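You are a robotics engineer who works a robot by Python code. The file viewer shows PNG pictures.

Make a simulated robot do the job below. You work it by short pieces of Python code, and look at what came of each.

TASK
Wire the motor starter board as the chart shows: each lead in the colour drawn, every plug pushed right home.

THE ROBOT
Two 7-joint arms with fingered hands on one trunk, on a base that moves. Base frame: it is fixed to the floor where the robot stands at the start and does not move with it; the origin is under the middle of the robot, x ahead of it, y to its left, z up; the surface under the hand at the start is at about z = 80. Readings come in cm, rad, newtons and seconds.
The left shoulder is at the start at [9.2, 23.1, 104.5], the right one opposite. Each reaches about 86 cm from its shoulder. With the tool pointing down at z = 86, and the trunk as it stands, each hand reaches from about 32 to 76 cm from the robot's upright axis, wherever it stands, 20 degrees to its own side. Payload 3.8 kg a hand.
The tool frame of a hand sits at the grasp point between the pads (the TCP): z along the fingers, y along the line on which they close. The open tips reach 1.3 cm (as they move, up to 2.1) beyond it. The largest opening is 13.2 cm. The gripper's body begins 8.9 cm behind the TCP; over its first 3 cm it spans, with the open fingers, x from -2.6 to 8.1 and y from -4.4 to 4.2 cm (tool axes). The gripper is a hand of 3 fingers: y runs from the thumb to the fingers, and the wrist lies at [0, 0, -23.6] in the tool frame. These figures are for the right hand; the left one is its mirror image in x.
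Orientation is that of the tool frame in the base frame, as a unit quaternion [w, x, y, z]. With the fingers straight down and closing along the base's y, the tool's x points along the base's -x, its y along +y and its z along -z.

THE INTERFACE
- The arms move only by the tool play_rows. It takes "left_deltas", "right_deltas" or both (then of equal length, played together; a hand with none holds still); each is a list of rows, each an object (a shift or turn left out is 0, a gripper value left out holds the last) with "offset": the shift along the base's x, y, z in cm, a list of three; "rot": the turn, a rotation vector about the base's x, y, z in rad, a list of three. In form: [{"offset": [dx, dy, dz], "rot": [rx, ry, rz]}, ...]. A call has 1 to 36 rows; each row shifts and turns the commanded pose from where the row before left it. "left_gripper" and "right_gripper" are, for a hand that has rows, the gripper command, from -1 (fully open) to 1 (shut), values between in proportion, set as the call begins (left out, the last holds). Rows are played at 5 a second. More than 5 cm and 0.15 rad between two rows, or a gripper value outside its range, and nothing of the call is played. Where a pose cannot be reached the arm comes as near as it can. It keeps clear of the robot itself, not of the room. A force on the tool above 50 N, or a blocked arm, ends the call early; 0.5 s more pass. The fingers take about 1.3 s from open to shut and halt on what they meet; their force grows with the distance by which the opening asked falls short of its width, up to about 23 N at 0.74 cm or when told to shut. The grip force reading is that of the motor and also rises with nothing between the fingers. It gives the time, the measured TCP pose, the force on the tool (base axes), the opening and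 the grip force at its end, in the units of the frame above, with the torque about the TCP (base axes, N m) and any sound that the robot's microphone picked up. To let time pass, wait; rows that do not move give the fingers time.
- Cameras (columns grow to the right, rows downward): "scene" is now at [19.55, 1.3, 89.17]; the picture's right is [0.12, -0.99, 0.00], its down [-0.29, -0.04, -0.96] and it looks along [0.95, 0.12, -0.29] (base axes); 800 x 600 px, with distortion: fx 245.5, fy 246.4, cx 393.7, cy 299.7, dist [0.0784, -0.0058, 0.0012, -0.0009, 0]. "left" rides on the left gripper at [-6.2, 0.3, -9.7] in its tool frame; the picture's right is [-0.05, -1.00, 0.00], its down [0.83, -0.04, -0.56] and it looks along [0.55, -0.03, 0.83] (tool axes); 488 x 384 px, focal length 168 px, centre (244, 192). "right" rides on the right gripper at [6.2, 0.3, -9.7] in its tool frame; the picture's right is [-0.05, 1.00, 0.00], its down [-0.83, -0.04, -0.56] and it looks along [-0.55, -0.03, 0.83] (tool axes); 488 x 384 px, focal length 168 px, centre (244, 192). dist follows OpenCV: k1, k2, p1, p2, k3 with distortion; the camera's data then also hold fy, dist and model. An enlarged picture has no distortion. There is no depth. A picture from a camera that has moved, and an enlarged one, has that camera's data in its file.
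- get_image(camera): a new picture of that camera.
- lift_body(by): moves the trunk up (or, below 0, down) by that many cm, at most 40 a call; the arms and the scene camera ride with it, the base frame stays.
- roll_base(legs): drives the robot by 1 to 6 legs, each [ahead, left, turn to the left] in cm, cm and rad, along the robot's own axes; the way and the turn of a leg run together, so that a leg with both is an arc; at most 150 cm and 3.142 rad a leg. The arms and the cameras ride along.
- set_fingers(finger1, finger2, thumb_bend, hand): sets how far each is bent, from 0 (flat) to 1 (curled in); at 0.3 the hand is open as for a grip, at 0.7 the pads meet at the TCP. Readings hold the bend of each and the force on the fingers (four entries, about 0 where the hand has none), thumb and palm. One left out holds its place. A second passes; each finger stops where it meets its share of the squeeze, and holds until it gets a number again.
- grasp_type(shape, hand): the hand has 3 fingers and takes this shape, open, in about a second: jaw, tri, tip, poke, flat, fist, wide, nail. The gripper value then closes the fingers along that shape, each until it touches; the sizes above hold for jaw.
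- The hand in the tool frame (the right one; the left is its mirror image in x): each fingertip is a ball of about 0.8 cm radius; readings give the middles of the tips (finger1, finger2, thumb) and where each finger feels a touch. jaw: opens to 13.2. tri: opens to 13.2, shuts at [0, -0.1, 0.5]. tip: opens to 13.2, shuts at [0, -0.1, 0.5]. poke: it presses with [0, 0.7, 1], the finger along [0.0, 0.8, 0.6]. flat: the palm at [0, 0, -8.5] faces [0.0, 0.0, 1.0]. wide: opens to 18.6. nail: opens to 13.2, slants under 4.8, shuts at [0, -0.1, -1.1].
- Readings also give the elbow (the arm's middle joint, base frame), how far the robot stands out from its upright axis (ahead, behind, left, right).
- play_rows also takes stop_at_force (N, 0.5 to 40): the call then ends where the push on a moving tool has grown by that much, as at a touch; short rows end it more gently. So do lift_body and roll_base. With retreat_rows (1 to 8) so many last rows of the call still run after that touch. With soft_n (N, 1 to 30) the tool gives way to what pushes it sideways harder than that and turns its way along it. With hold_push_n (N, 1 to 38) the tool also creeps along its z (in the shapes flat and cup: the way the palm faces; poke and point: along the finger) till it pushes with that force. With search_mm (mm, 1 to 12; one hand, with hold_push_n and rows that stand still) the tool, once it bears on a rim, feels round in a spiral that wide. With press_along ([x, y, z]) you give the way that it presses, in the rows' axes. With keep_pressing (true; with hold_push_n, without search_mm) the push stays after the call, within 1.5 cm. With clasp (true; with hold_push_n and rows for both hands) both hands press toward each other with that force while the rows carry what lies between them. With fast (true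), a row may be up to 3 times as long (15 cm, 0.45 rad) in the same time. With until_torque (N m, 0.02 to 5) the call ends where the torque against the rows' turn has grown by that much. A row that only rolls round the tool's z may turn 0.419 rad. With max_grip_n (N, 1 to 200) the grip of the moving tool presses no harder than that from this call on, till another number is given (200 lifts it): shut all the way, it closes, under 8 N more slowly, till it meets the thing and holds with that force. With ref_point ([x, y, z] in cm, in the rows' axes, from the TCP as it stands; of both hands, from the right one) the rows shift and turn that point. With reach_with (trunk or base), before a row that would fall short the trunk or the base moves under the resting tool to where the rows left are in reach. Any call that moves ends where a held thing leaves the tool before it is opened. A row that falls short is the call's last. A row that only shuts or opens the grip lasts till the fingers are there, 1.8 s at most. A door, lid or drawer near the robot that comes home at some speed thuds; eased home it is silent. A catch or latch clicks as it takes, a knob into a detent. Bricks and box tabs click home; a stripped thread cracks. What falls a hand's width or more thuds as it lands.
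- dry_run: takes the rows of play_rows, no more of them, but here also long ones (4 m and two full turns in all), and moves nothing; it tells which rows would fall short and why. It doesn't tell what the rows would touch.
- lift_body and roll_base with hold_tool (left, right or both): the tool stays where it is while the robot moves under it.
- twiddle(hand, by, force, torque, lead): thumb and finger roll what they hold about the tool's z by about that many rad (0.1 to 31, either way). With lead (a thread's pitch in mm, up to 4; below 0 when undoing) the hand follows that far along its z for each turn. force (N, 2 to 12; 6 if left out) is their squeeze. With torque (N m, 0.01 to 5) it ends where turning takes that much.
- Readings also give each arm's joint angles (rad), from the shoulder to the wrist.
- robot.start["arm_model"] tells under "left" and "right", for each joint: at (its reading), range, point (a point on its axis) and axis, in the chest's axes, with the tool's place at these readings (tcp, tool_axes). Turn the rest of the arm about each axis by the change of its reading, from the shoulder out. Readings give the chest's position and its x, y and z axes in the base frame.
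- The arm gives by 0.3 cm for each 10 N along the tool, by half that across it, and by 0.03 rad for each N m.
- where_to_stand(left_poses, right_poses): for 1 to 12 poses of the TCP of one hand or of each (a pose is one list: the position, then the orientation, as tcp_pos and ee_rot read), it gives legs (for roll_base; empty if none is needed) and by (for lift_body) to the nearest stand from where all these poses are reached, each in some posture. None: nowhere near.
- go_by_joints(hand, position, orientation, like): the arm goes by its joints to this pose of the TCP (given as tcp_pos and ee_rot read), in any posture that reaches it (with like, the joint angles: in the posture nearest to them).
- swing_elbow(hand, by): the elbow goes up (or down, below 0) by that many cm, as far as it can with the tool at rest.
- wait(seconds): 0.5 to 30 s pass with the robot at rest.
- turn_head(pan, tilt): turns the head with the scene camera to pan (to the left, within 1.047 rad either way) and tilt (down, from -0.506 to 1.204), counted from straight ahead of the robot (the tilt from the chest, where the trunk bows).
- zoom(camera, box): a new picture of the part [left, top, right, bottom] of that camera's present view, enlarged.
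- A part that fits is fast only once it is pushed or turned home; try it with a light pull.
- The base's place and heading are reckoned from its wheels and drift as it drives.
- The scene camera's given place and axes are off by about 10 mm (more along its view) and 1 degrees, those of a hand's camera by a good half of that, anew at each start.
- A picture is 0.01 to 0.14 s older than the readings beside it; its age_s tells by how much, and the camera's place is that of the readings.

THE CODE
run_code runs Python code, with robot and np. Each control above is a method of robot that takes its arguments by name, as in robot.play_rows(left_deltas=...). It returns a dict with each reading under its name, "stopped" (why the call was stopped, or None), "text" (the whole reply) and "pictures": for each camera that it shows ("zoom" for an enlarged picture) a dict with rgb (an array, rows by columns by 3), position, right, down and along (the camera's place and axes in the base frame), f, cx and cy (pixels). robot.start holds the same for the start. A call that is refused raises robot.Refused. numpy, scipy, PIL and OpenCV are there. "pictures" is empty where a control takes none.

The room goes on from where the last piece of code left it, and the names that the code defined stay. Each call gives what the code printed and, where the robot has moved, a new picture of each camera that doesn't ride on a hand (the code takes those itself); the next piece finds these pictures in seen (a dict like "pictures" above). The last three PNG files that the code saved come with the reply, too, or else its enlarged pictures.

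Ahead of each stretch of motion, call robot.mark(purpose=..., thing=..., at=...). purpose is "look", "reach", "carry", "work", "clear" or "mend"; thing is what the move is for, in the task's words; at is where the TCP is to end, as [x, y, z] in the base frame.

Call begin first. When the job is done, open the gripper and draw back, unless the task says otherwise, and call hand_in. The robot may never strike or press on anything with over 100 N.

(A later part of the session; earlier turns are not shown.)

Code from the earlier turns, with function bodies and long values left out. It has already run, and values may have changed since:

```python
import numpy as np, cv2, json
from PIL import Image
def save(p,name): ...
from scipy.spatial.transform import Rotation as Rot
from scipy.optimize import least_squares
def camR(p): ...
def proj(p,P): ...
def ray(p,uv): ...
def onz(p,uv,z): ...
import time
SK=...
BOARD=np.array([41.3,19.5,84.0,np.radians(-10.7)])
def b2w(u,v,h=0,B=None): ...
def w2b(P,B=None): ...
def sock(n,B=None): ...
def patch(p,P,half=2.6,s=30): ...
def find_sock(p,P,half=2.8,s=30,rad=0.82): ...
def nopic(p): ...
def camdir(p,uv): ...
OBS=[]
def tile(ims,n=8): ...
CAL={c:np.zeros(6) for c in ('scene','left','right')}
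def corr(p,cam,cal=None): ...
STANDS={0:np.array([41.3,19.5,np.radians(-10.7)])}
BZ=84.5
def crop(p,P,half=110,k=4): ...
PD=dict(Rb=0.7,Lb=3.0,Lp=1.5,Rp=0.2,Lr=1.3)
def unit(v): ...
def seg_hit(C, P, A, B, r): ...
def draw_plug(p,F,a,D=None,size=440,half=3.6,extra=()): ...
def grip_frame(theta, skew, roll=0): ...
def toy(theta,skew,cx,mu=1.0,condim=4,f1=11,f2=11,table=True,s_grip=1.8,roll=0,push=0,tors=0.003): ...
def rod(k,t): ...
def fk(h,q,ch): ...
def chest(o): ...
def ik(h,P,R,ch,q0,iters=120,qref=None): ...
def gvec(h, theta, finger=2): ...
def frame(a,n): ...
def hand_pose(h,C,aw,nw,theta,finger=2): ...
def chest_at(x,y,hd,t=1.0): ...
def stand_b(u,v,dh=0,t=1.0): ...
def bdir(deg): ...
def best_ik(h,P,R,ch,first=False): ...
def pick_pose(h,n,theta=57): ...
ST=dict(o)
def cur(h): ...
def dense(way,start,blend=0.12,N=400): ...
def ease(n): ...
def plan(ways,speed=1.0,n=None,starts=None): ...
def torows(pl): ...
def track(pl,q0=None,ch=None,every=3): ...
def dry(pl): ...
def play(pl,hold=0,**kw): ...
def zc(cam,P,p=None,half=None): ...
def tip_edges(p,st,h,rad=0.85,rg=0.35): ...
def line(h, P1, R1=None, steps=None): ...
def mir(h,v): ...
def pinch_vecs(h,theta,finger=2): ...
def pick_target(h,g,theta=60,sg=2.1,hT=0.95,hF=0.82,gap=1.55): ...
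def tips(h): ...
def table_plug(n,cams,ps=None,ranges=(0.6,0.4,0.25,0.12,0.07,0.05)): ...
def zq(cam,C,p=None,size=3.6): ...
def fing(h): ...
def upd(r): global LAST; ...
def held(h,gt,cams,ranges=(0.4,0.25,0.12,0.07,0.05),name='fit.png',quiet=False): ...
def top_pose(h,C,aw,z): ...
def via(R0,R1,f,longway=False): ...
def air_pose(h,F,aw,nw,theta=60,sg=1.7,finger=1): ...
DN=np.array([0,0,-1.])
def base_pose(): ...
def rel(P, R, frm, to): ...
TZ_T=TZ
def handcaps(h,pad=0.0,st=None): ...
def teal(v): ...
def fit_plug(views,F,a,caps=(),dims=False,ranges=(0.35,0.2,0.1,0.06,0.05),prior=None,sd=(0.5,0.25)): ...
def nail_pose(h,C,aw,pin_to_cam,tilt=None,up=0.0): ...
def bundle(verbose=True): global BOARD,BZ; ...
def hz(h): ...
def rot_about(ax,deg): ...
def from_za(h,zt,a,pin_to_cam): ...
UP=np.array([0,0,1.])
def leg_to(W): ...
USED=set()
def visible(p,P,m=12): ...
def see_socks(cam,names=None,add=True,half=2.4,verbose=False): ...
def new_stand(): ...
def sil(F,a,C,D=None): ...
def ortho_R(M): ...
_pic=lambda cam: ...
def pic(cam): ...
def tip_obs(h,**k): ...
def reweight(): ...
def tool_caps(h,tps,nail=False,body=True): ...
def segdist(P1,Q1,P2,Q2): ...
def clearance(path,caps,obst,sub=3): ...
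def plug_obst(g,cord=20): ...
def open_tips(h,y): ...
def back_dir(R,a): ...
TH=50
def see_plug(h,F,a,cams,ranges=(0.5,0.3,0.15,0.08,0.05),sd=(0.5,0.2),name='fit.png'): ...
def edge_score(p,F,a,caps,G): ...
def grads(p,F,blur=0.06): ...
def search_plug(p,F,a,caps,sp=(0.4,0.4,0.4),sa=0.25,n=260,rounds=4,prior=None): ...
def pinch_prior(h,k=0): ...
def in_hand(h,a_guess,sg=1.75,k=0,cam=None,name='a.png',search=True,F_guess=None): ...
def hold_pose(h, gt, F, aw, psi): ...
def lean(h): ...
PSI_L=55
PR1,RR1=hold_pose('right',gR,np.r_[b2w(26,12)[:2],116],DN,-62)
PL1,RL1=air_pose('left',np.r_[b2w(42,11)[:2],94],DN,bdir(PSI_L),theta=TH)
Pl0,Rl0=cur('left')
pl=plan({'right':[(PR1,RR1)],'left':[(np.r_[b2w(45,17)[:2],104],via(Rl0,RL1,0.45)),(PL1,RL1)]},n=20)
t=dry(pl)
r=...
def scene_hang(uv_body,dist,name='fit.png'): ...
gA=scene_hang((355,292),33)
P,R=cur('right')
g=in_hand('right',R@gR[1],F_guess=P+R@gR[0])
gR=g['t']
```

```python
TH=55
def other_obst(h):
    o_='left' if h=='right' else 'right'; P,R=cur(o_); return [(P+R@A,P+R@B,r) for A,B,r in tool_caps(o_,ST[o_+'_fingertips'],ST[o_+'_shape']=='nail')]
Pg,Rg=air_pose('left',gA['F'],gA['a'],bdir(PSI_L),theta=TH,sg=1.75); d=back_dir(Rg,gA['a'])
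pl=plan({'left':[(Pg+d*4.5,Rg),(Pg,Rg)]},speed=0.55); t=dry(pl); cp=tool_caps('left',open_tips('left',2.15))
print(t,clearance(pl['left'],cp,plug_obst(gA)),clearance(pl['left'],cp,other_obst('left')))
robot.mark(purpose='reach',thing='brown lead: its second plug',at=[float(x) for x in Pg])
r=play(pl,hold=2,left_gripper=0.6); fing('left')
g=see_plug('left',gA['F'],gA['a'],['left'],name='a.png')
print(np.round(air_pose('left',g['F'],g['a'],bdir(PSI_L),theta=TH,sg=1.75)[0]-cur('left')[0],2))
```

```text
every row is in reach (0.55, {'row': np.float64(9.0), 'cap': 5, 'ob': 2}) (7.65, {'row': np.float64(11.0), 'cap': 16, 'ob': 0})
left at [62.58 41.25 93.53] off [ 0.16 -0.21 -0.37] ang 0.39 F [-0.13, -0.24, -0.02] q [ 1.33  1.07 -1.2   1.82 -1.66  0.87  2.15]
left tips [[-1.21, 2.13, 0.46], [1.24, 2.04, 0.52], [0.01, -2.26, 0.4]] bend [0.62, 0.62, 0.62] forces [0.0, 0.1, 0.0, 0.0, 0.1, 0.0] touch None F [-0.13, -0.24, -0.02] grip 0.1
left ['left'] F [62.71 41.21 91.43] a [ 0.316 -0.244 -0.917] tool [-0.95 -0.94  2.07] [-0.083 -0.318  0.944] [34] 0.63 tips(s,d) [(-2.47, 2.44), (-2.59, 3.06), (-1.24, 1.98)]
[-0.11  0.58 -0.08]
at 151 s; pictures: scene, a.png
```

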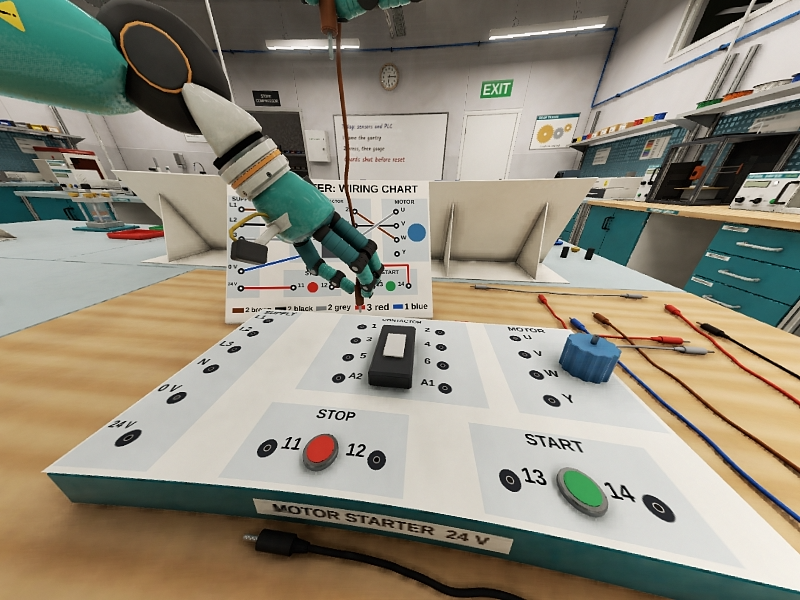

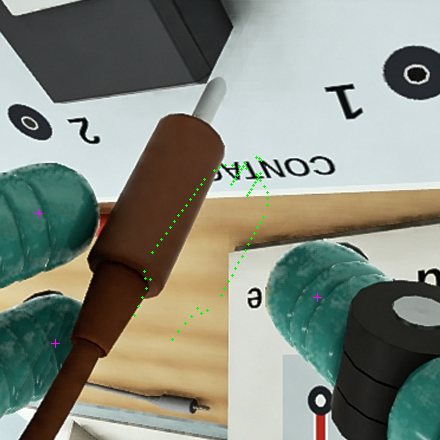

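```python
def see_free(h,F,a,cam=None,sp=0.6,sa=0.06,name='a.png'):
    cam=h if cam is None else cam
    pic(h); Z=zq(cam,F-a*1.2,size=4.2); caps=handcaps('right',0.03)+handcaps('left',0.03)
    F,a,sc=search_plug(Z,F,a,handcaps(h,0.03),sp=(sp,)*3,sa=sa)
    g=fit_plug([Z],F,a,caps=caps,ranges=(0.2,0.12,0.07,0.05),sd=(1.0,0.12)); g['V']=[Z]; P,R=cur(h); g['t']=(R.T@(g['F']-P),R.T@g['a'])
    print(cam,'sees F',g['F'].round(2),'a',g['a'].round(3),'tool',g['t'][0].round(2),g['t'][1].round(3),g['n'],round(g['med'],2),'score',round(sc))
    Image.fromarray(draw_plug(Z,g['F'],g['a'],extra=tips(h))).save(name); return g
g=see_free('left',gA['F'],DN); g2=see_free('left',g['F'],g['a'],cam='scene',sp=0.25,name='b.png')
print(np.round(air_pose('left',g['F'],g['a'],bdir(PSI_L),theta=TH,sg=1.75)[0]-cur('left')[0],2))
```

```text
left sees F [61.42 41.14 91.31] a [ 0.011  0.006 -1.   ] tool [-1.94 -0.13  1.96] [-0.467 -0.331  0.82 ] [71] 0.18 score 68
scene sees F [61.81 41.04 91.31] a [ 0.01  -0.002 -1.   ] tool [-1.6  -0.29  2.09] [-0.464 -0.325  0.824] [48] 0.24 score 47
[-0.63 -0.1  -0.13]
at 151 s; pictures: a.png, b.png
```

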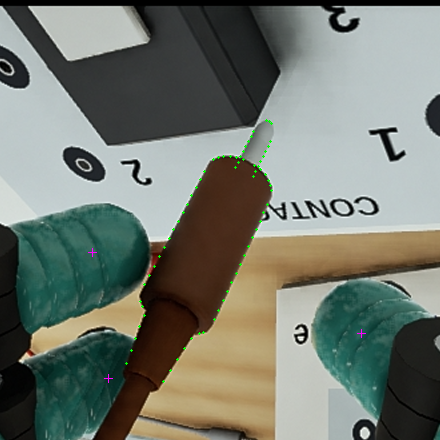

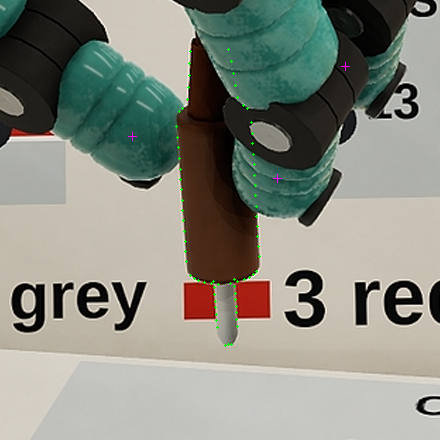

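```python
Pg,Rg=air_pose('left',g['F'],DN,bdir(PSI_L),theta=TH,sg=1.75)
r=play(line('left',Pg,Rg,[0.5,1.0]),hold=2)
g=see_free('left',g['F'],DN,sp=0.3)
print(np.round(air_pose('left',g['F'],g['a'],bdir(PSI_L),theta=TH,sg=1.75)[0]-cur('left')[0],2))
r=upd(robot.wait(seconds=0.5))
g=see_free('left',g['F'],DN,sp=0.3,name='b.png')
print(np.round(air_pose('left',g['F'],g['a'],bdir(PSI_L),theta=TH,sg=1.75)[0]-cur('left')[0],2))
```

```text
left at [62.04 41.16 93.49] off [ 0.2   0.02 -0.26] ang 0.53 F [0.06, 0.17, 0.44] q [ 1.32  1.07 -1.2   1.83 -1.65  0.86  2.17]
left sees F [61.46 41.18 91.29] a [ 0.009  0.002 -1.   ] tool [-1.47 -0.36  1.93] [-0.454 -0.345  0.821] [71] 0.17 score 69
[-0.18 -0.14  0.06]
left sees F [61.42 41.18 91.28] a [ 0.008  0.001 -1.   ] tool [-1.53 -0.32  1.95] [-0.454 -0.344  0.822] [71] 0.16 score 67
[-0.23 -0.15  0.03]
at 152 s; pictures: scene, a.png, b.png
```

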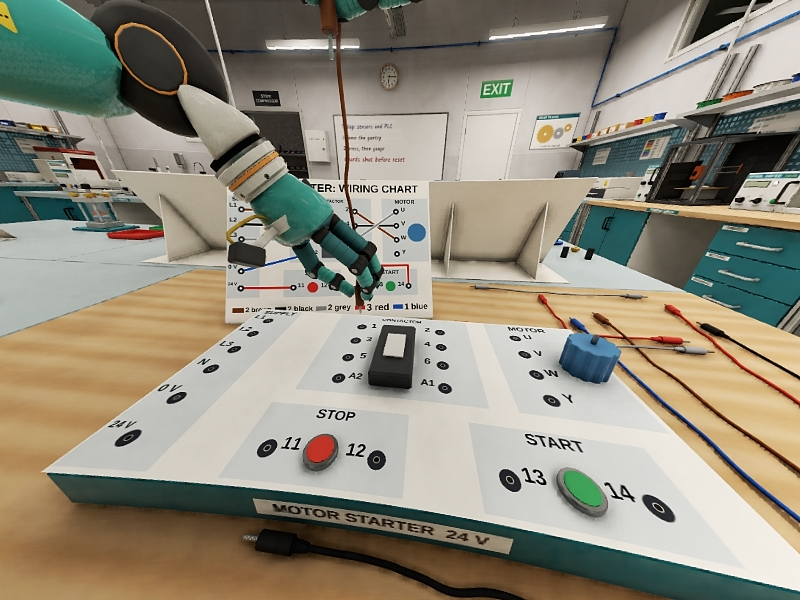

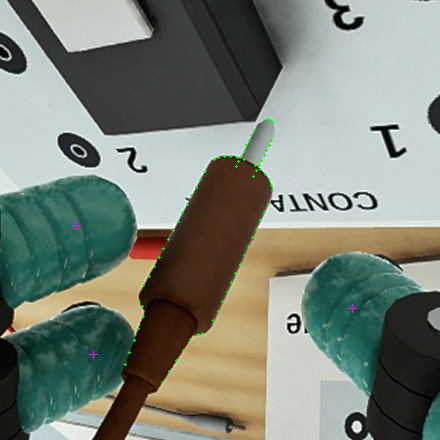

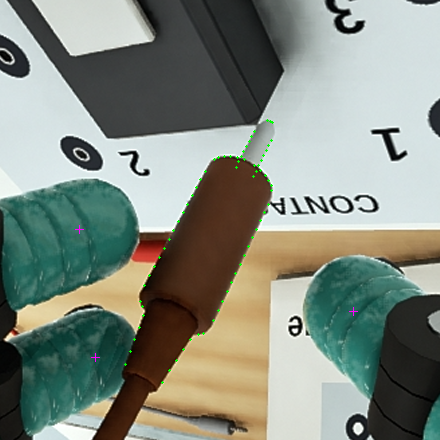

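```python
r=upd(robot.set_fingers(finger1=0.73,thumb_bend=0.70,hand='left')); print(r['stopped']); fing('left')
g=in_hand('left',DN); gL=g['t']
g2=see_free('left',g['F'],g['a'],cam='scene',sp=0.25,name='b.png')
```

```text
None
left tips [[-1.23, 1.13, 0.52], [1.24, 2.04, 0.52], [0.01, -0.98, 0.55]] bend [0.68, 0.62, 0.7] forces [14.3, 0.1, 0.0, 0.1, 14.4, 0.0] touch [[-0.9, 0.73, 0.42], None, [-0.44, -0.42, 0.43]] F [-0.07, -0.11, 0.1] grip 14.3
left in hand: F [61.66 41.31 91.33] a [ 0.09   0.015 -0.996] tool [-1.38 -0.56  1.87] [-0.396 -0.403  0.825] [69] 0.25 s -1.68 off [0.07 0.03 0.04] a.u -0.16 theta 56
scene sees F [61.82 41.13 91.38] a [ 0.094  0.007 -0.996] tool [-1.16 -0.51  1.96] [-0.388 -0.399  0.83 ] [35] 0.26 score 37
at 154 s; pictures: scene, a.png, b.png
```

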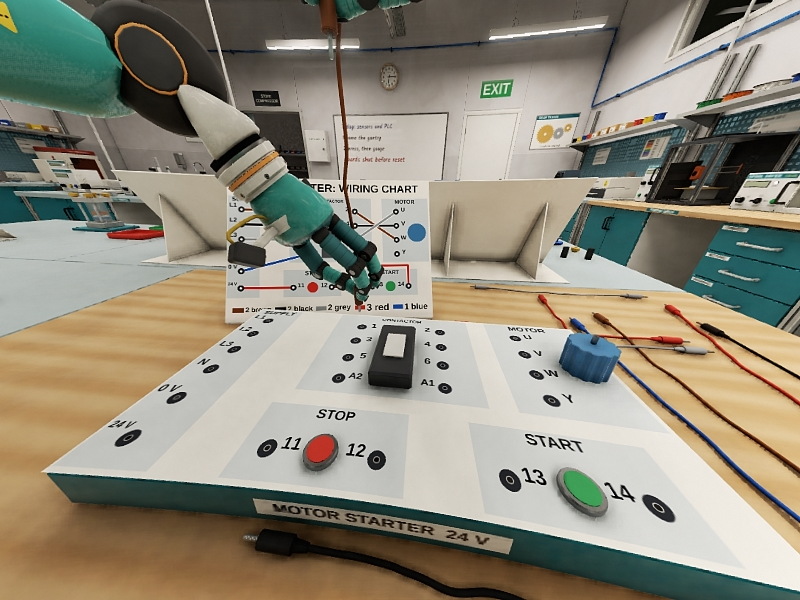

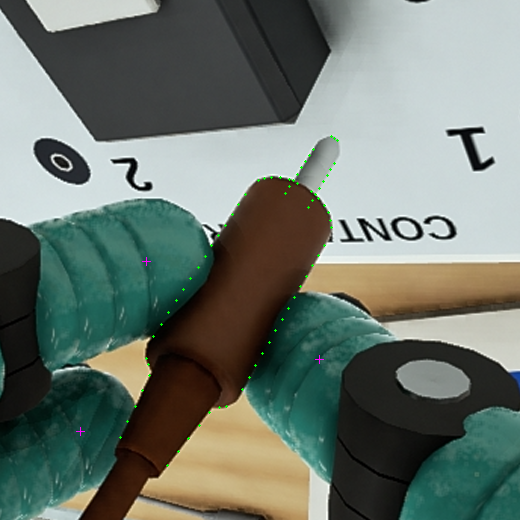

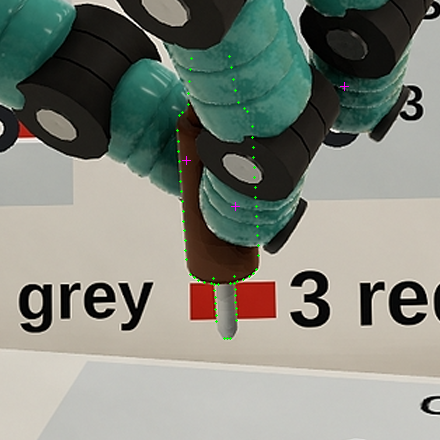

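```python
gL=g['t']
Zc=zc('scene',b2w(21,12,1),half=70); save(Zc,'a.png')
Zm=zc('scene',b2w(-2.5,14,2),half=70); save(Zm,'b.png')
print(nopic(Zc)['f'])
```

```text
1411.8
at 154 s; pictures: a.png, b.png
```

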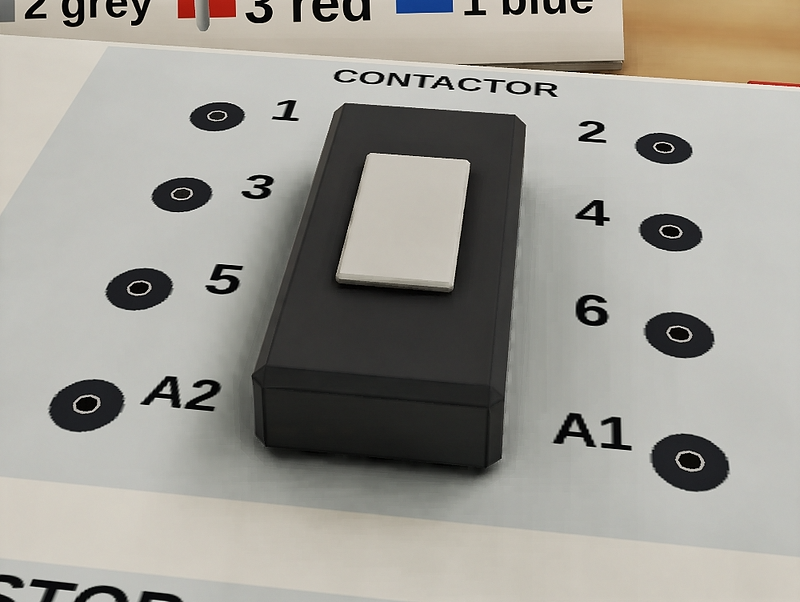

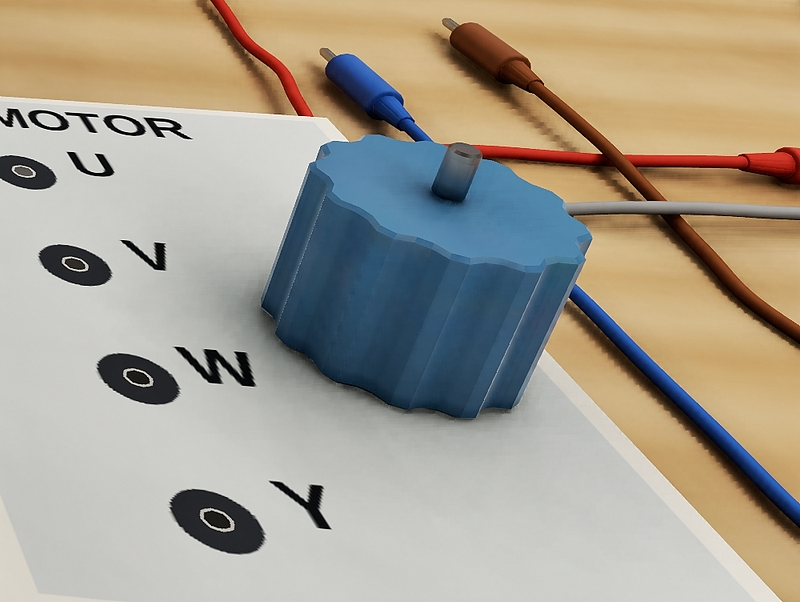

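```python
def onv(p,uv,v):
    o_=w2b(p['position']); d=w2b(BOARD[:3]+ray(p,uv)); return o_+d*(v-o_[1])/d[1]
b0=w2b(onz(Zc,(375,462),BZ)); print(b0,onv(Zc,(375,378),b0[1]+0.3),onv(Zc,(252,400),b0[1]+0.3),onv(Zc,(503,420),b0[1]+0.3))
h_=onv(Zc,(375,378),b0[1]+0.3)[2]; print(w2b(onz(Zc,(430,108),BZ+h_)))
pts=np.array([w2b(onz(Zm,uv,BZ))[:2] for uv in ((262,306),(290,347),(345,384),(410,408),(470,418),(515,404))]); fc=least_squares(lambda x:np.hypot(*(pts-x[:2]).T)-x[2],[-2.5,14,2.4]); print(fc.x)
print(onv(Zm,(450,196),fc.x[1]),onv(Zm,(464,146),fc.x[1]))
Sx=corr(pic('scene'),'scene'); print('chart foot',w2b(onz(Sx,(226,322),TZ_T)),w2b(onz(Zc,(622,70),TZ_T)))
```

```text
[21.03521144  8.13554886  0.        ] [21.07367168  8.43554886  1.98563486] [23.67058986  8.43554886  1.09060237] [18.43006693  8.43554886  1.18447171]
[21.05162446 19.04791777  1.98563486]
[-3.19597512 15.16057808  2.49998719]
[-3.24863813 15.16057808  3.89202193] [-3.12248425 15.16057808  5.16166662]
chart foot [57.37160227 26.74533949 -4.58955701] [15.14912381 33.45255539 -4.58955701]
at 154 s; pictures: none, as the robot has not moved
```

```python
def board_obst():
    O=[(b2w(u,9.1,1.1),b2w(u,18.4,1.1),1.1) for u in (19.4,21,22.6)]
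    O+=[(b2w(-3.2+1.85*np.cos(t),15.1+1.85*np.sin(t),0),b2w(-3.2+1.85*np.cos(t),15.1+1.85*np.sin(t),3.3),0.8) for t in np.arange(0,6.28,0.785)]+[(b2w(-3.2,15.1,0),b2w(-3.2,15.1,4.9),0.4)]
    O+=[(b2w(u-0.7,0,0),b2w(u+0.7,0,0),1.2) for u in (26,5)]
    O+=[(b2w(14,33+k*0.28,-4.5+k),b2w(56,33+k*0.28,-4.5+k),1.0) for k in range(0,30,2)]
    O+=[(sock(n),sock(n)+[0,0,2.3],0.62) for n in USED]+[(sock(n),sock(n)+[0,0,5.0],0.35) for n in USED]
    return O
def lowest(path,caps):
    P,R=path; M=R.as_matrix(); z=[(P+M@A)[:,2].min()-r for c in caps for A,r in ((c[0],c[2]),(c[1],c[2]))]; return round(min(z)-BZ,2)
def mycaps(h): return tool_caps(h,ST[h+'_fingertips'],ST[h+'_shape']=='nail')
def onepose(P,R): return (np.array([P,P]),Rot.from_matrix([R,R]))
def posed(h,P,R): return [(P+R@A,P+R@B,r) for A,B,r in mycaps(h)]
GT={'left':gL,'right':gR}
for psiR in (-45,-62,-80):
    PL_,RL_=hold_pose('left',GT['left'],sock('L1'),DN,55); PR_,RR_=hold_pose('right',GT['right'],sock('1'),DN,psiR)
    print(psiR,clearance(onepose(PR_,RR_),mycaps('right'),board_obst()),lowest(onepose(PR_,RR_),mycaps('right')),clearance(onepose(PL_,RL_),mycaps('left'),board_obst()),lowest(onepose(PL_,RL_),mycaps('left')),clearance(onepose(PL_,RL_),mycaps('left'),posed('right',PR_,RR_)))
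PL1,RL1=hold_pose('left',GT['left'],sock('L1')+[0,0,2.6],DN,55); PR1,RR1=hold_pose('right',GT['right'],sock('1')+[0,0,2.6],DN,-62)
Pl0,Rl0=cur('left'); Pr0,Rr0=cur('right')
pl=plan({'left':[(PL1+[0,0,4]+b2w(-3,2)-b2w(0,0),RL1),(PL1,RL1)],'right':[(PR1+[0,0,9]+b2w(-1,2)-b2w(0,0),RR1),(PR1,RR1)]},n=22); track(pl); t=dry(pl); print(t)
print(min(clearance(onepose(pl['left'][0][i],pl['left'][1][i].as_matrix()),mycaps('left'),posed('right',pl['right'][0][i],pl['right'][1][i].as_matrix()))[0] for i in range(23)))
if 'every row' in t:
    robot.mark(purpose='carry',thing='brown lead to sockets L1 and 1',at=[float(x) for x in PR1])
    r=play(pl,hold=2); fing('left'); fing('right'); save(pic('left'),'l.png'); save(pic('right'),'r.png')
```

```text
-45 (-0.6, {'row': np.float64(0.0), 'cap': 13, 'ob': 1}) 0.85 (10.4, {'row': np.float64(0.0), 'cap': 10, 'ob': 15}) 0.59 (12.21, {'row': np.float64(0.0), 'cap': 6, 'ob': 1})
-62 (0.38, {'row': np.float64(0.0), 'cap': 13, 'ob': 1}) 0.85 (10.4, {'row': np.float64(0.0), 'cap': 10, 'ob': 15}) 0.59 (12.36, {'row': np.float64(0.0), 'cap': 6, 'ob': 5})
-80 (1.96, {'row': np.float64(0.0), 'cap': 17, 'ob': 0}) 0.85 (10.4, {'row': np.float64(0.0), 'cap': 10, 'ob': 15}) 0.59 (12.02, {'row': np.float64(0.0), 'cap': 6, 'ob': 5})
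left rows 22 margin 0.68 err 0.0 q [ 1.18  1.25 -1.19  1.52 -1.27  0.81  1.75] elbow [ 41.  86. 116.]
right rows 22 margin 0.67 err 0.0 q [ 1.18  0.55 -1.09  1.47  1.15 -0.63 -0.63] elbow [ 34.   4. 106.]
every row is in reach
6.59
left at [70.15 57.44 89.49] off [-0.08 -0.13 -0.1 ] ang 0.13 F [-0.27, -0.07, 0.11] q [ 1.13  1.24 -1.11  1.52 -1.31  0.85  1.76]
right at [66.84 39.86 88.99] off [ 0.02 -0.09 -0.  ] ang 0.22 F [0.02, -0.12, -0.35] q [ 1.19  0.56 -1.1   1.48  1.14 -0.63 -0.61]
left tips [[-1.22, 1.19, 0.47], [1.24, 2.04, 0.52], [-0.03, -0.85, 0.28]] bend [0.68, 0.62, 0.71] forces [14.0, 0.1, 0.0, 0.0, 14.0, 0.0] touch [[-0.91, 0.8, 0.37], None, [-0.4, -0.34, 0.43]] F [-0.27, -0.07, 0.11] grip 14.1
right tips [[1.17, 1.94, 0.82], [-1.19, 2.23, 0.5], [-0.06, 0.05, 0.02]] bend [0.62, 0.61, 0.74] forces [12.6, 0.1, 0.0, 0.1, 12.7, 0.1] touch [[0.86, 1.58, 0.55], None, [0.32, 0.43, 0.35]] F [0.02, -0.12, -0.35] grip 13.0
at 159 s; pictures: scene, l.png, r.png
```

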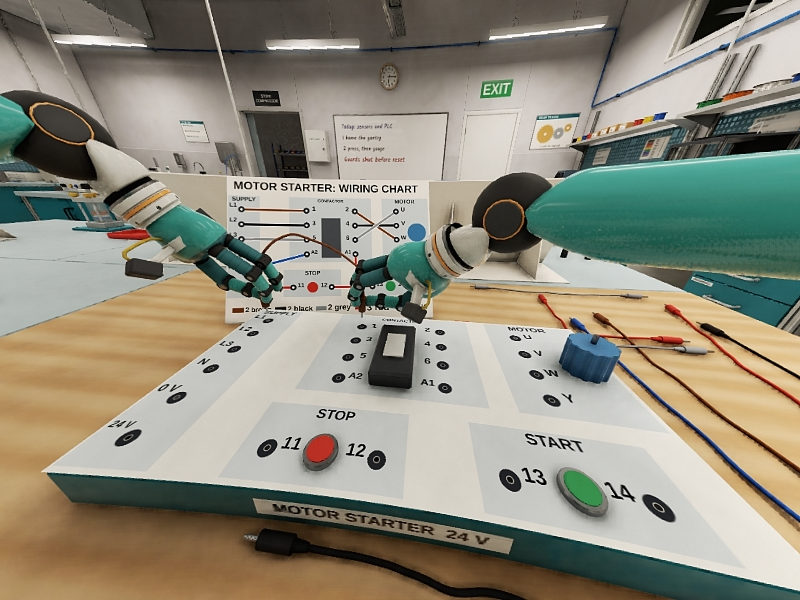

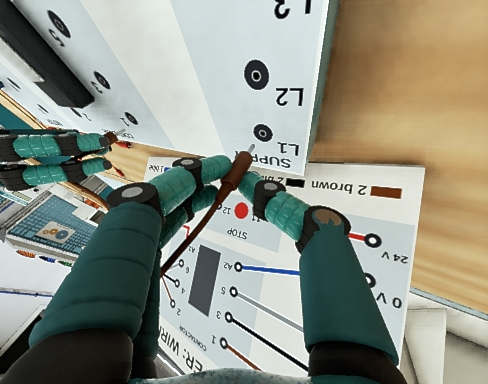

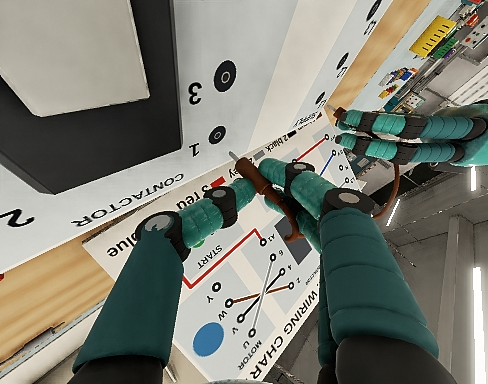

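```python
def reg_cam(cam,near,nmax=6,add=True):
    near=[near] if isinstance(near,str) else near
    p=pic(cam); pc=corr(p,cam); O=[]
    for n in sorted(SK,key=lambda n:min(np.linalg.norm(sock(n)-sock(m)) for m in near)):
        if n in USED or not visible(pc,sock(n)): continue
        Z=zq(cam,sock(n),p,size=2.2); d=find_sock(Z,sock(n),half=1.9,rad=0.8)
        if d is None or d['inl']<0.62 or abs(d['rad']-0.8)>0.04 or np.linalg.norm(d['P']-sock(n))>0.8: continue
        O.append(dict(cam=cam,p=Z['raw'],uv=d['uv'],name=n,stand=max(STANDS),rad=d['rad'],inl=d['inl']))
        if len(O)>=nmax: break
    def res(x):
        out=[x[:3]/0.2,x[3:]/0.005]
        for o_ in O:
            q=corr(o_['p'],cam,CAL[cam]+x); out.append(np.cross(sock(o_['name'])-q['position'],ray(q,o_['uv']))/(0.012 if o_['inl']>0.85 else 0.03))
        return np.concatenate(out)
    f=least_squares(res,np.zeros(6),loss='soft_l1'); e=np.abs(f.fun[6:]).max()*0.012 if O else 0
    print(' reg',cam,[o_['name'] for o_ in O],'dx',f.x[:3].round(2),np.degrees(f.x[3:]).round(2),'e',round(e,3))
    if add: OBS.extend([o_ for o_ in O if o_['inl']>0.85])
    return dict(p=p,cal=CAL[cam]+f.x,n=len(O),cam=cam)
def regzoom(rc,C,size=3.6):
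    Z=zq(rc['cam'],C,rc['p'],size); q=corr({**Z['raw'],'rgb':Z['rgb']},rc['cam'],rc['cal']); q['cam']=rc['cam']; return q
def allcaps(pad=0.05):
    out=[]
    for h in ('left','right'): out+=[(A,B,r+pad) for A,B,r in posed(h,*cur(h))]
    return out
def viewcaps(cam,pad=0.05):
    out=[]
    for h in ('left','right'):
        c=posed(h,*cur(h)); out+=[(A,B,r+pad) for A,B,r in (c[:15] if h==cam else c)]
    return out
def aim(h,n,RC,name='fit.png',gt=None,ranges=(0.25,0.15,0.08,0.05,0.05)):
    gt=GT[h] if gt is None else gt; P,R=cur(h)
    # start from the in-hand pose, carried into the own camera's registered frame
    p0=corr(RC[h]['p'],h); p1=corr(RC[h]['p'],h,RC[h]['cal']); M=camR(p1).T@camR(p0)
    F=M@(P+R@gt[0]-p0['position'])+p1['position']; a=M@R@gt[1]; V=[]
    for cam,rc in RC.items():
        pc=corr(rc['p'],cam,rc['cal']); uv=proj(pc,F)[0]; H,W=pc['rgb'].shape[:2]
        if rc['n']<2 or not(8<uv[0]<W-8 and 8<uv[1]<H-8): continue
        Z=regzoom(rc,F-a*0.6); Z['caps']=viewcaps(cam,0.05 if cam==h else 0.2); V.append(Z)
    g=fit_plug(V,F,a,ranges=ranges,sd=(0.4,0.15)); g['V']=V
    g['t']=(R.T@(M.T@(g['F']-p1['position'])+p0['position']-P),R.T@M.T@g['a'])
    g['err']=g['tip']-sock(n); g['tilt']=np.degrees(np.arccos(-g['a'][2]))
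    print(h,n,'tip-hole',g['err'].round(2),'face z',round(g['F'][2]-BZ,2),'a',g['a'].round(3),'tilt',round(g['tilt'],1),[v['cam'] for v in V],g['n'],round(g['med'],2),'tool',g['t'][0].round(2),g['t'][1].round(3))
    if name: Image.fromarray(np.hstack([draw_plug(p,g['F'],g['a'],extra=[sock(n)],half=3.9) for p in V])).save(name)
    return g
t0=time.time()
RC={'scene':reg_cam('scene',['L1','1']),'left':reg_cam('left',['L1']),'right':reg_cam('right',['1'])}
aL=aim('left','L1',RC,'a.png'); aR=aim('right','1',RC,'b.png'); print(time.time()-t0)
```

```text
reg scene ['L1', '1', 'L2', '3', 'L3', '5'] dx [-0.01 -0.01  0.01] [-0.02  0.07  0.03] e 0.001
 reg left ['L1', 'L2', '1', '3', '5', '2'] dx [-0.21  0.29  0.34] [0.21 0.17 0.09] e 0.003
 reg right ['1', '3'] dx [0.11 0.23 0.02] [-0.08  0.09 -0.02] e 0.002
left L1 tip-hole [ 0.08 -0.26  1.34] face z 2.71 a [ 0.016  0.001 -1.   ] tilt 0.9 ['scene', 'left', 'right'] [32, 55, 54] 0.55 tool [-1.42 -0.55  1.75] [-0.378 -0.411  0.83 ]
right 1 tip-hole [0.41 0.08 1.56] face z 2.91 a [ 0.106  0.084 -0.991] tilt 7.8 ['scene', 'left', 'right'] [40, 45, 59] 0.4 tool [1.38 0.11 1.61] [ 0.398 -0.579  0.711]
89.4606020450592
at 172 s; pictures: a.png, b.png
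```

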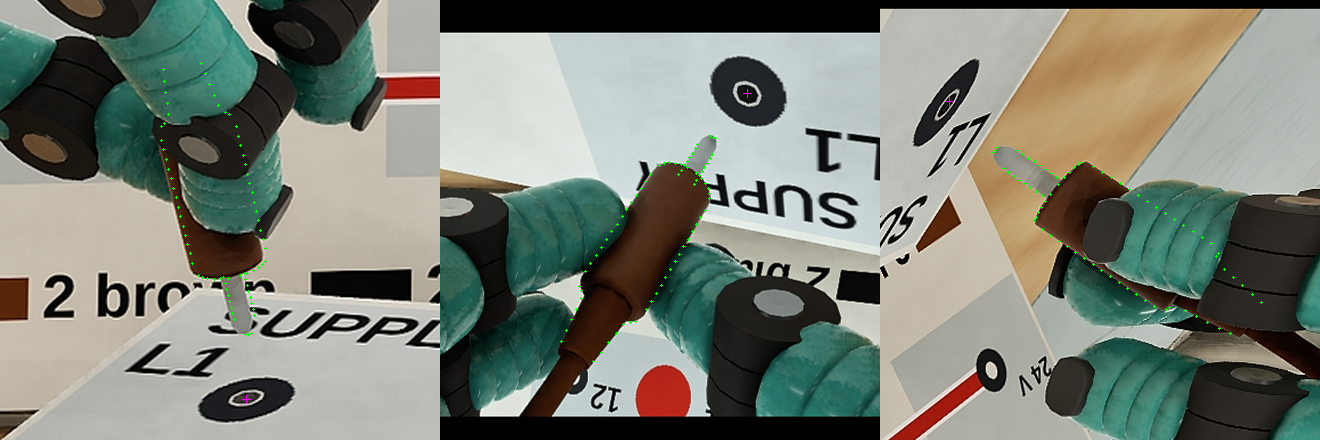

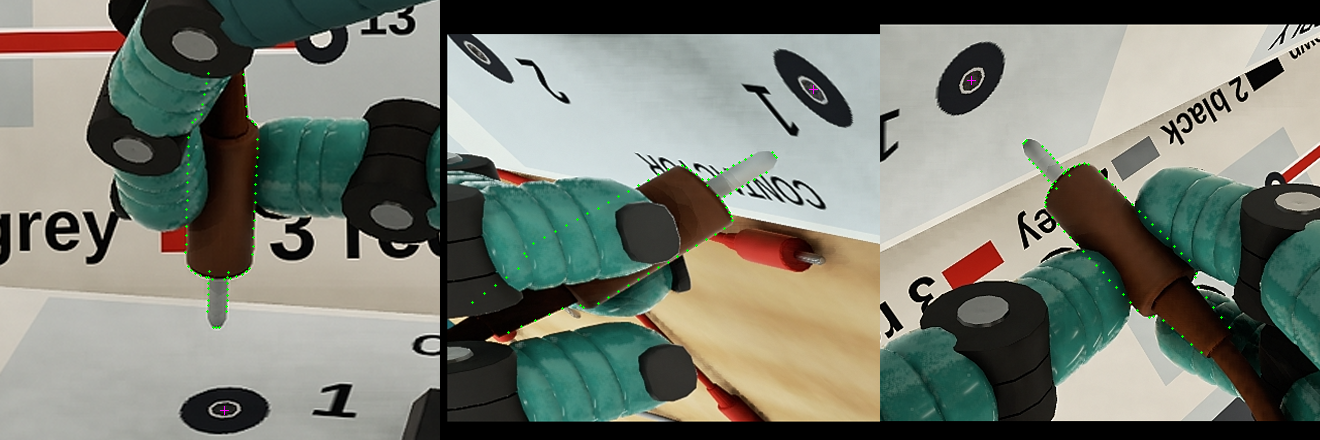

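```python
def fix_pose(h,g,n,height):
    # hand pose that sets the measured plug upright with its tip this high over the hole
    P,R=cur(h); Q=Rot.align_vectors([DN],[g['a']])[0].as_matrix(); R1=Q@R
    tip_t=g['t'][0]+g['t'][1]*PD['Lp']; shift=sock(n)+[0,0,height]-g['tip']
    return P+R@tip_t+shift-R1@tip_t,R1
GT['left']=aL['t']; GT['right']=aR['t']
pl={**line('left',*fix_pose('left',aL,'L1',0.35),[0.25,0.6,0.88,1.0]),**line('right',*fix_pose('right',aR,'1',0.35),[0.25,0.6,0.88,1.0])}
r=play(pl,hold=3)
RC={'scene':reg_cam('scene',['L1','1'],4),'left':reg_cam('left',['L1'],5),'right':reg_cam('right',['1'],4)}
aL=aim('left','L1',RC,'a.png'); aR=aim('right','1',RC,'b.png')
```

```text
left at [70.16 57.77 88.59] off [ 0.13 -0.04  0.1 ] ang 0.46 F [-0.25, 0.09, 0.21] q [ 1.12  1.23 -1.11  1.49 -1.29  0.86  1.73]
right at [66.67 39.9  87.86] off [-0.23 -0.1   0.09] ang 0.48 F [0.23, -0.13, -0.29] q [ 1.26  0.52 -1.13  1.4   1.24 -0.74 -0.64]
 reg scene ['L1', '1', 'L2', '3'] dx [-0.   -0.01  0.01] [-0.02  0.07  0.02] e 0.002
 reg left ['L1', 'L2', '1', '3', '5'] dx [-0.24  0.25  0.23] [0.23 0.11 0.01] e 0.004
 reg right ['1', '3', 'L1', 'L2'] dx [-0.02  0.1  -0.02] [0.17 0.15 0.11] e 0.004
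left L1 tip-hole [-0.06  0.08  0.4 ] face z 1.77 a [-0.004  0.004 -1.   ] tilt 0.3 ['scene', 'left', 'right'] [33, 60, 53] 0.45 tool [-1.46 -0.55  1.69] [-0.379 -0.413  0.828]
right 1 tip-hole [-0.08  0.06  0.41] face z 1.78 a [-0.017  0.018 -1.   ] tilt 1.4 ['scene', 'left', 'right'] [47, 45, 59] 0.31 tool [1.41 0.18 1.63] [ 0.411 -0.568  0.713]
at 187 s; pictures: scene, a.png, b.png
```

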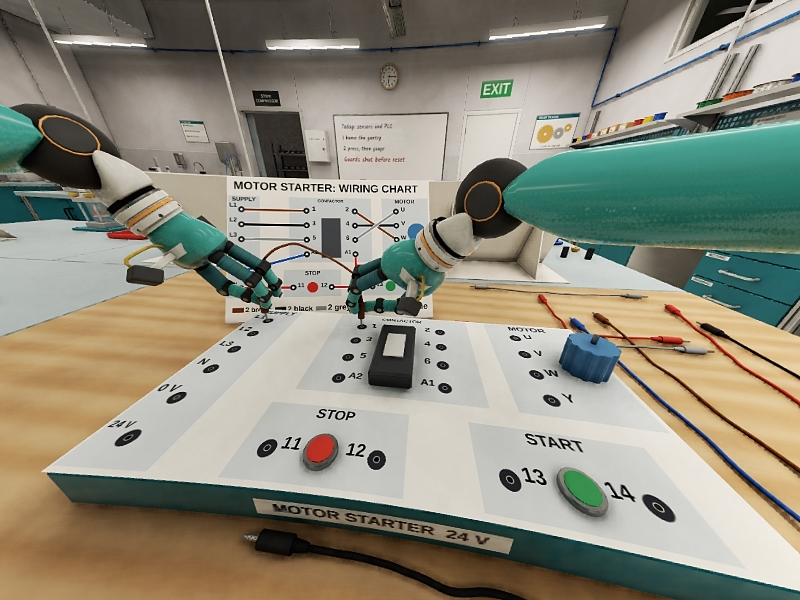

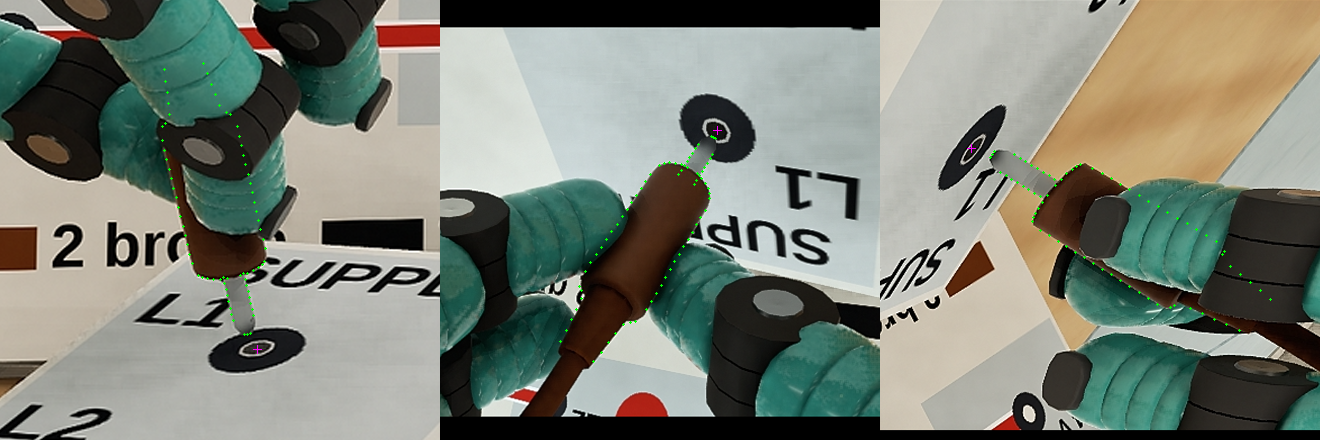

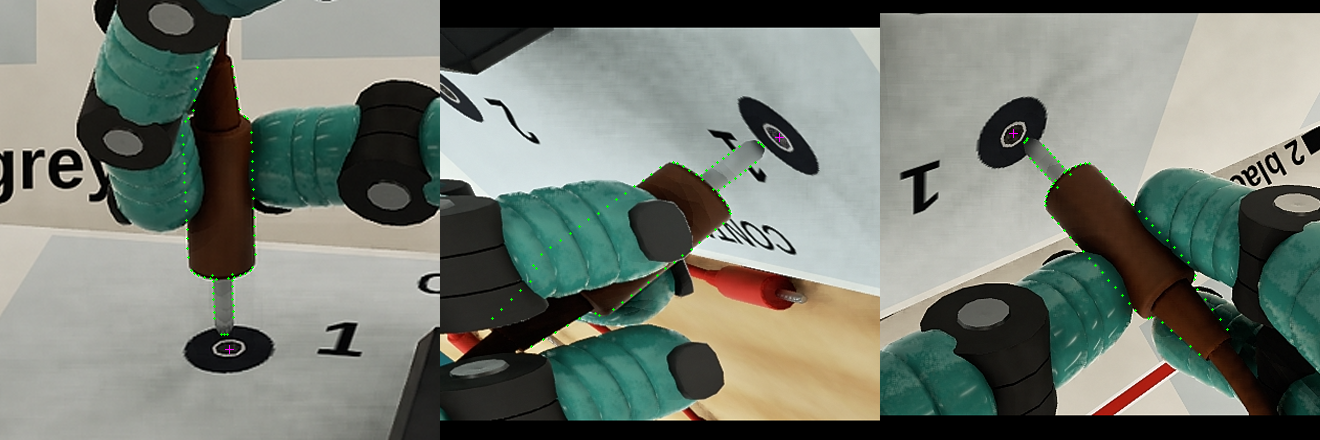

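```python
GT['left']=aL['t']; GT['right']=aR['t']
robot.mark(purpose='work',thing='brown plug into L1',at=[float(x) for x in cur('left')[0]-[0,0,1.77]])
z0=cur('left')[0][2]; e=aL['err']
r=upd(robot.play_rows(left_deltas=[{'offset':[-e[0],-e[1],-0.1]},{'offset':[0,0,-0.1]}]+[{'offset':[0,0,-0.15]}]*5+[{}]*2,stop_at_force=5)); pic('left')
print(r['stopped'],'down',round(z0-cur('left')[0][2],2),r['text'].split('\n')[-1]); fing('left')
def look(h,n,name='a.png',cams=None):
    o_='left' if h=='right' else 'right'; ims=[]
    for cam in (cams or ('scene',h,o_)):
        Z=zq(cam,sock(n)+[0,0,1.2],size=2.4); im=np.asarray(Z['rgb']).astype(np.uint8); u,v=proj(Z,sock(n)+[0,0,1.2])[0]
        sc=Z['f']/((sock(n)-Z['position'])@Z['along']); k=440/(5.5*sc); ims.append(cv2.warpAffine(im,np.array([[k,0,220-k*u],[0,k,220-k*v]]),(440,440),flags=cv2.INTER_CUBIC))
    Image.fromarray(np.hstack(ims)).save(name)
look('left','L1')
```

```text
None down 0.76 head pan, tilt: [0.101, 0.45]
left tips [[-1.15, 1.31, 0.48], [1.24, 2.04, 0.52], [0.01, -0.67, 0.32]] bend [0.67, 0.62, 0.71] forces [14.0, 0.1, 0.0, 0.1, 13.9, 0.0] touch [[-0.82, 0.78, 0.41], None, [-0.44, -0.18, 0.37]] F [-0.25, 0.06, 2.34] grip 13.8
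at 191 s; pictures: scene, a.png
```

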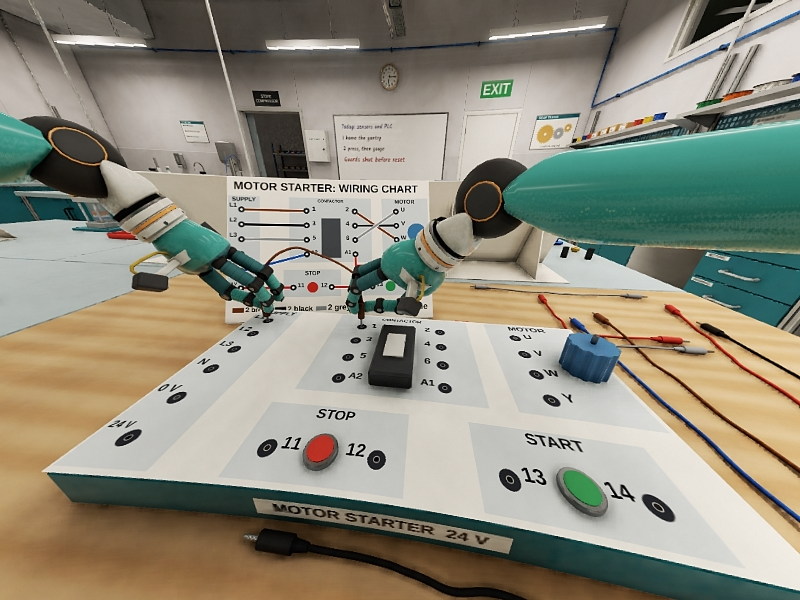

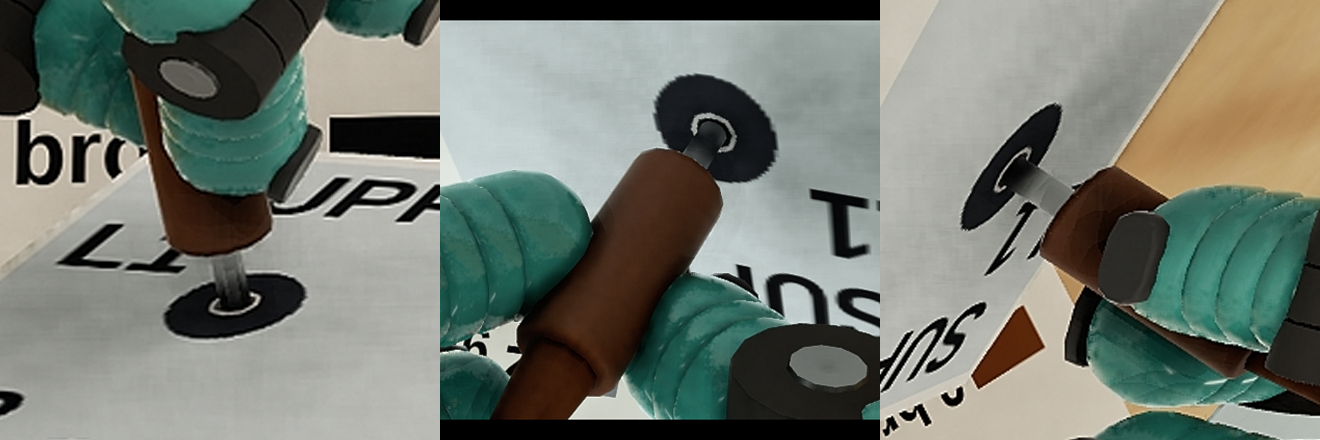

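```python
r=upd(robot.play_rows(left_deltas=[{'offset':[0,0,-0.15]}]*9+[{}]*2,stop_at_force=9)); pic('left')
print(r['stopped'],'down',round(z0-cur('left')[0][2],2),r['text'].split('\n')[-1]); fing('left')
look('left','L1')
```

```text
None down 1.59 head pan, tilt: [0.101, 0.45]
left tips [[-1.23, 1.37, 0.41], [1.24, 2.04, 0.52], [0.09, -0.5, 0.2]] bend [0.66, 0.62, 0.72] forces [14.1, 0.0, 0.0, 0.1, 15.7, 0.0] touch [[-0.92, 1.06, 0.46], None, [-0.43, 0.02, 0.21]] F [0.97, 0.76, 10.56] grip 14.4
at 196 s; pictures: scene, a.png
```

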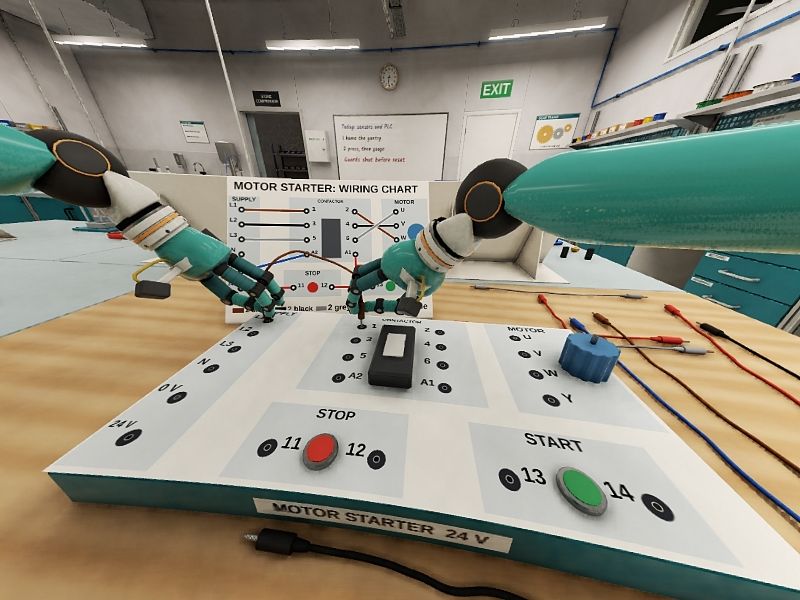

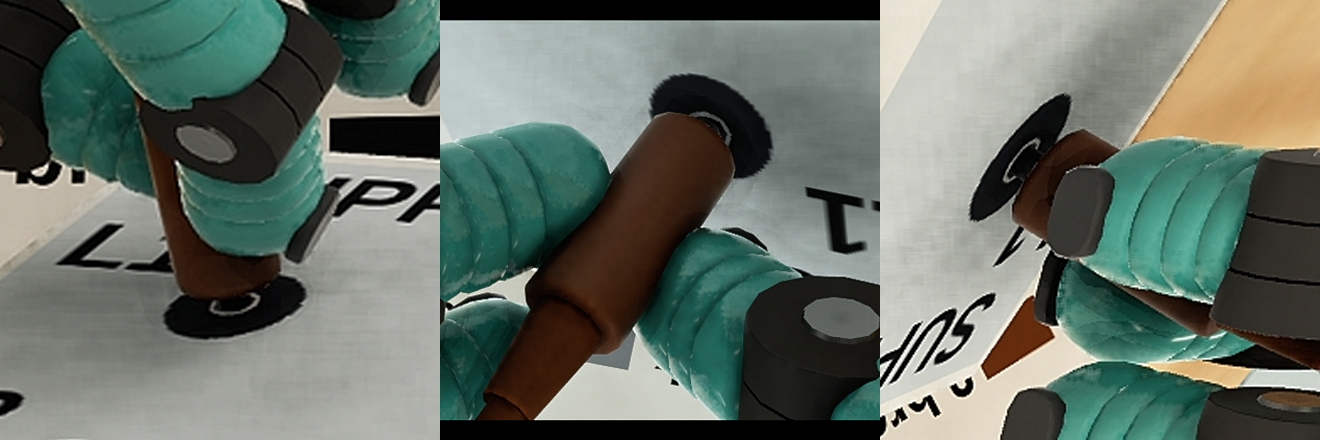

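```python
def depth(h,n,RC=None,name='fit.png',z0=0.2):
    # height of an inserted plug's face over the board, from views registered on the sockets
    F=sock(n)+[0,0,z0]; V=[]
    for cam,rc in RC.items():
        pc=corr(rc['p'],cam,rc['cal']); uv=proj(pc,F)[0]; H,W=pc['rgb'].shape[:2]
        if rc['n']<2 or not(8<uv[0]<W-8 and 8<uv[1]<H-8): continue
        Z=regzoom(rc,F+[0,0,1.6]); Z['caps']=viewcaps(cam,0.05 if cam==h else 0.15); V.append(Z)
    zs=np.arange(-0.2,1.3,0.04); S=np.zeros(len(zs))
    for Z in V:
        G=grads(Z,F,0.03); S+=[edge_score2(Z,sock(n)+[0,0,z],DN,Z['caps'],G) for z in zs]
    z=zs[S.argmax()]; old=PD['Lp']
    g=fit_plug(V,sock(n)+[0,0,z],DN,ranges=(0.12,0.07,0.05),sd=(0.15,0.05)) if V else None
    print(n,'face height',round(z,2),'fit',round(g['F'][2]-BZ,2),'off',(g['F']-sock(n))[:2].round(2),'tilt',round(np.degrees(np.arccos(-g['a'][2])),1),[v['cam'] for v in V],g['n'])
    if name: Image.fromarray(np.hstack([draw_plug(p,g['F'],g['a'],extra=[sock(n)],half=3.4) for p in V])).save(name)
    return g
_sil=sil
def sil(F,a,C,D=None):
    P,N,T=_sil(F,a,C,D); T=T.copy(); T[((T==1)|(T==4))&(P[:,2]<SILZ[0]+0.1)]=-1; return P,N,T
SILZ=[-99]
def edge_score2(p,F,a,caps,G): return edge_score(p,F,a,caps,G)
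_depth=depth
def depth(*a,**k):
    SILZ[0]=BZ
    try: return _depth(*a,**k)
    finally: SILZ[0]=-99
RC={'scene':reg_cam('scene',['L1','1'],4,False),'left':reg_cam('left',['L2'],4,False),'right':reg_cam('right',['1'],4,False)}
g=depth('left','L1',RC,'b.png')
r=upd(robot.play_rows(left_deltas=[{'offset':[0,0,-0.12]}]*5+[{}]*2,stop_at_force=8)); pic('left')
print(r['stopped'],'down',round(z0-cur('left')[0][2],2),r['text'].split('\n')[-1]); fing('left')
look('left','L1')
```

```text
reg scene ['L1', '1', 'L2', '3'] dx [ 0.01 -0.01  0.02] [-0.01  0.06  0.03] e 0.001
 reg left ['L2', 'L1', '3', '5'] dx [-0.09  0.24  0.38] [ 0.09  0.04 -0.  ] e 0.004
 reg right ['1', '3', 'L1', 'L2'] dx [-0.04  0.16  0.11] [0.14 0.16 0.04] e 0.003
L1 face height 0.4 fit 0.41 off [-0.03 -0.04] tilt 2.0 ['scene', 'left', 'right'] [16, 45, 35]
None down 2.13 heard: snap
left tips [[-1.2, 1.5, 0.52], [1.24, 2.04, 0.52], [0.0, -0.32, 0.05]] bend [0.66, 0.62, 0.72] forces [14.7, 0.0, 0.1, 0.0, 16.6, 0.1] touch [[-0.9, 1.07, 0.42], None, [-0.39, -0.02, 0.29]] F [0.33, 2.21, 12.68] grip 15.1
at 198 s; pictures: scene, b.png, a.png
```

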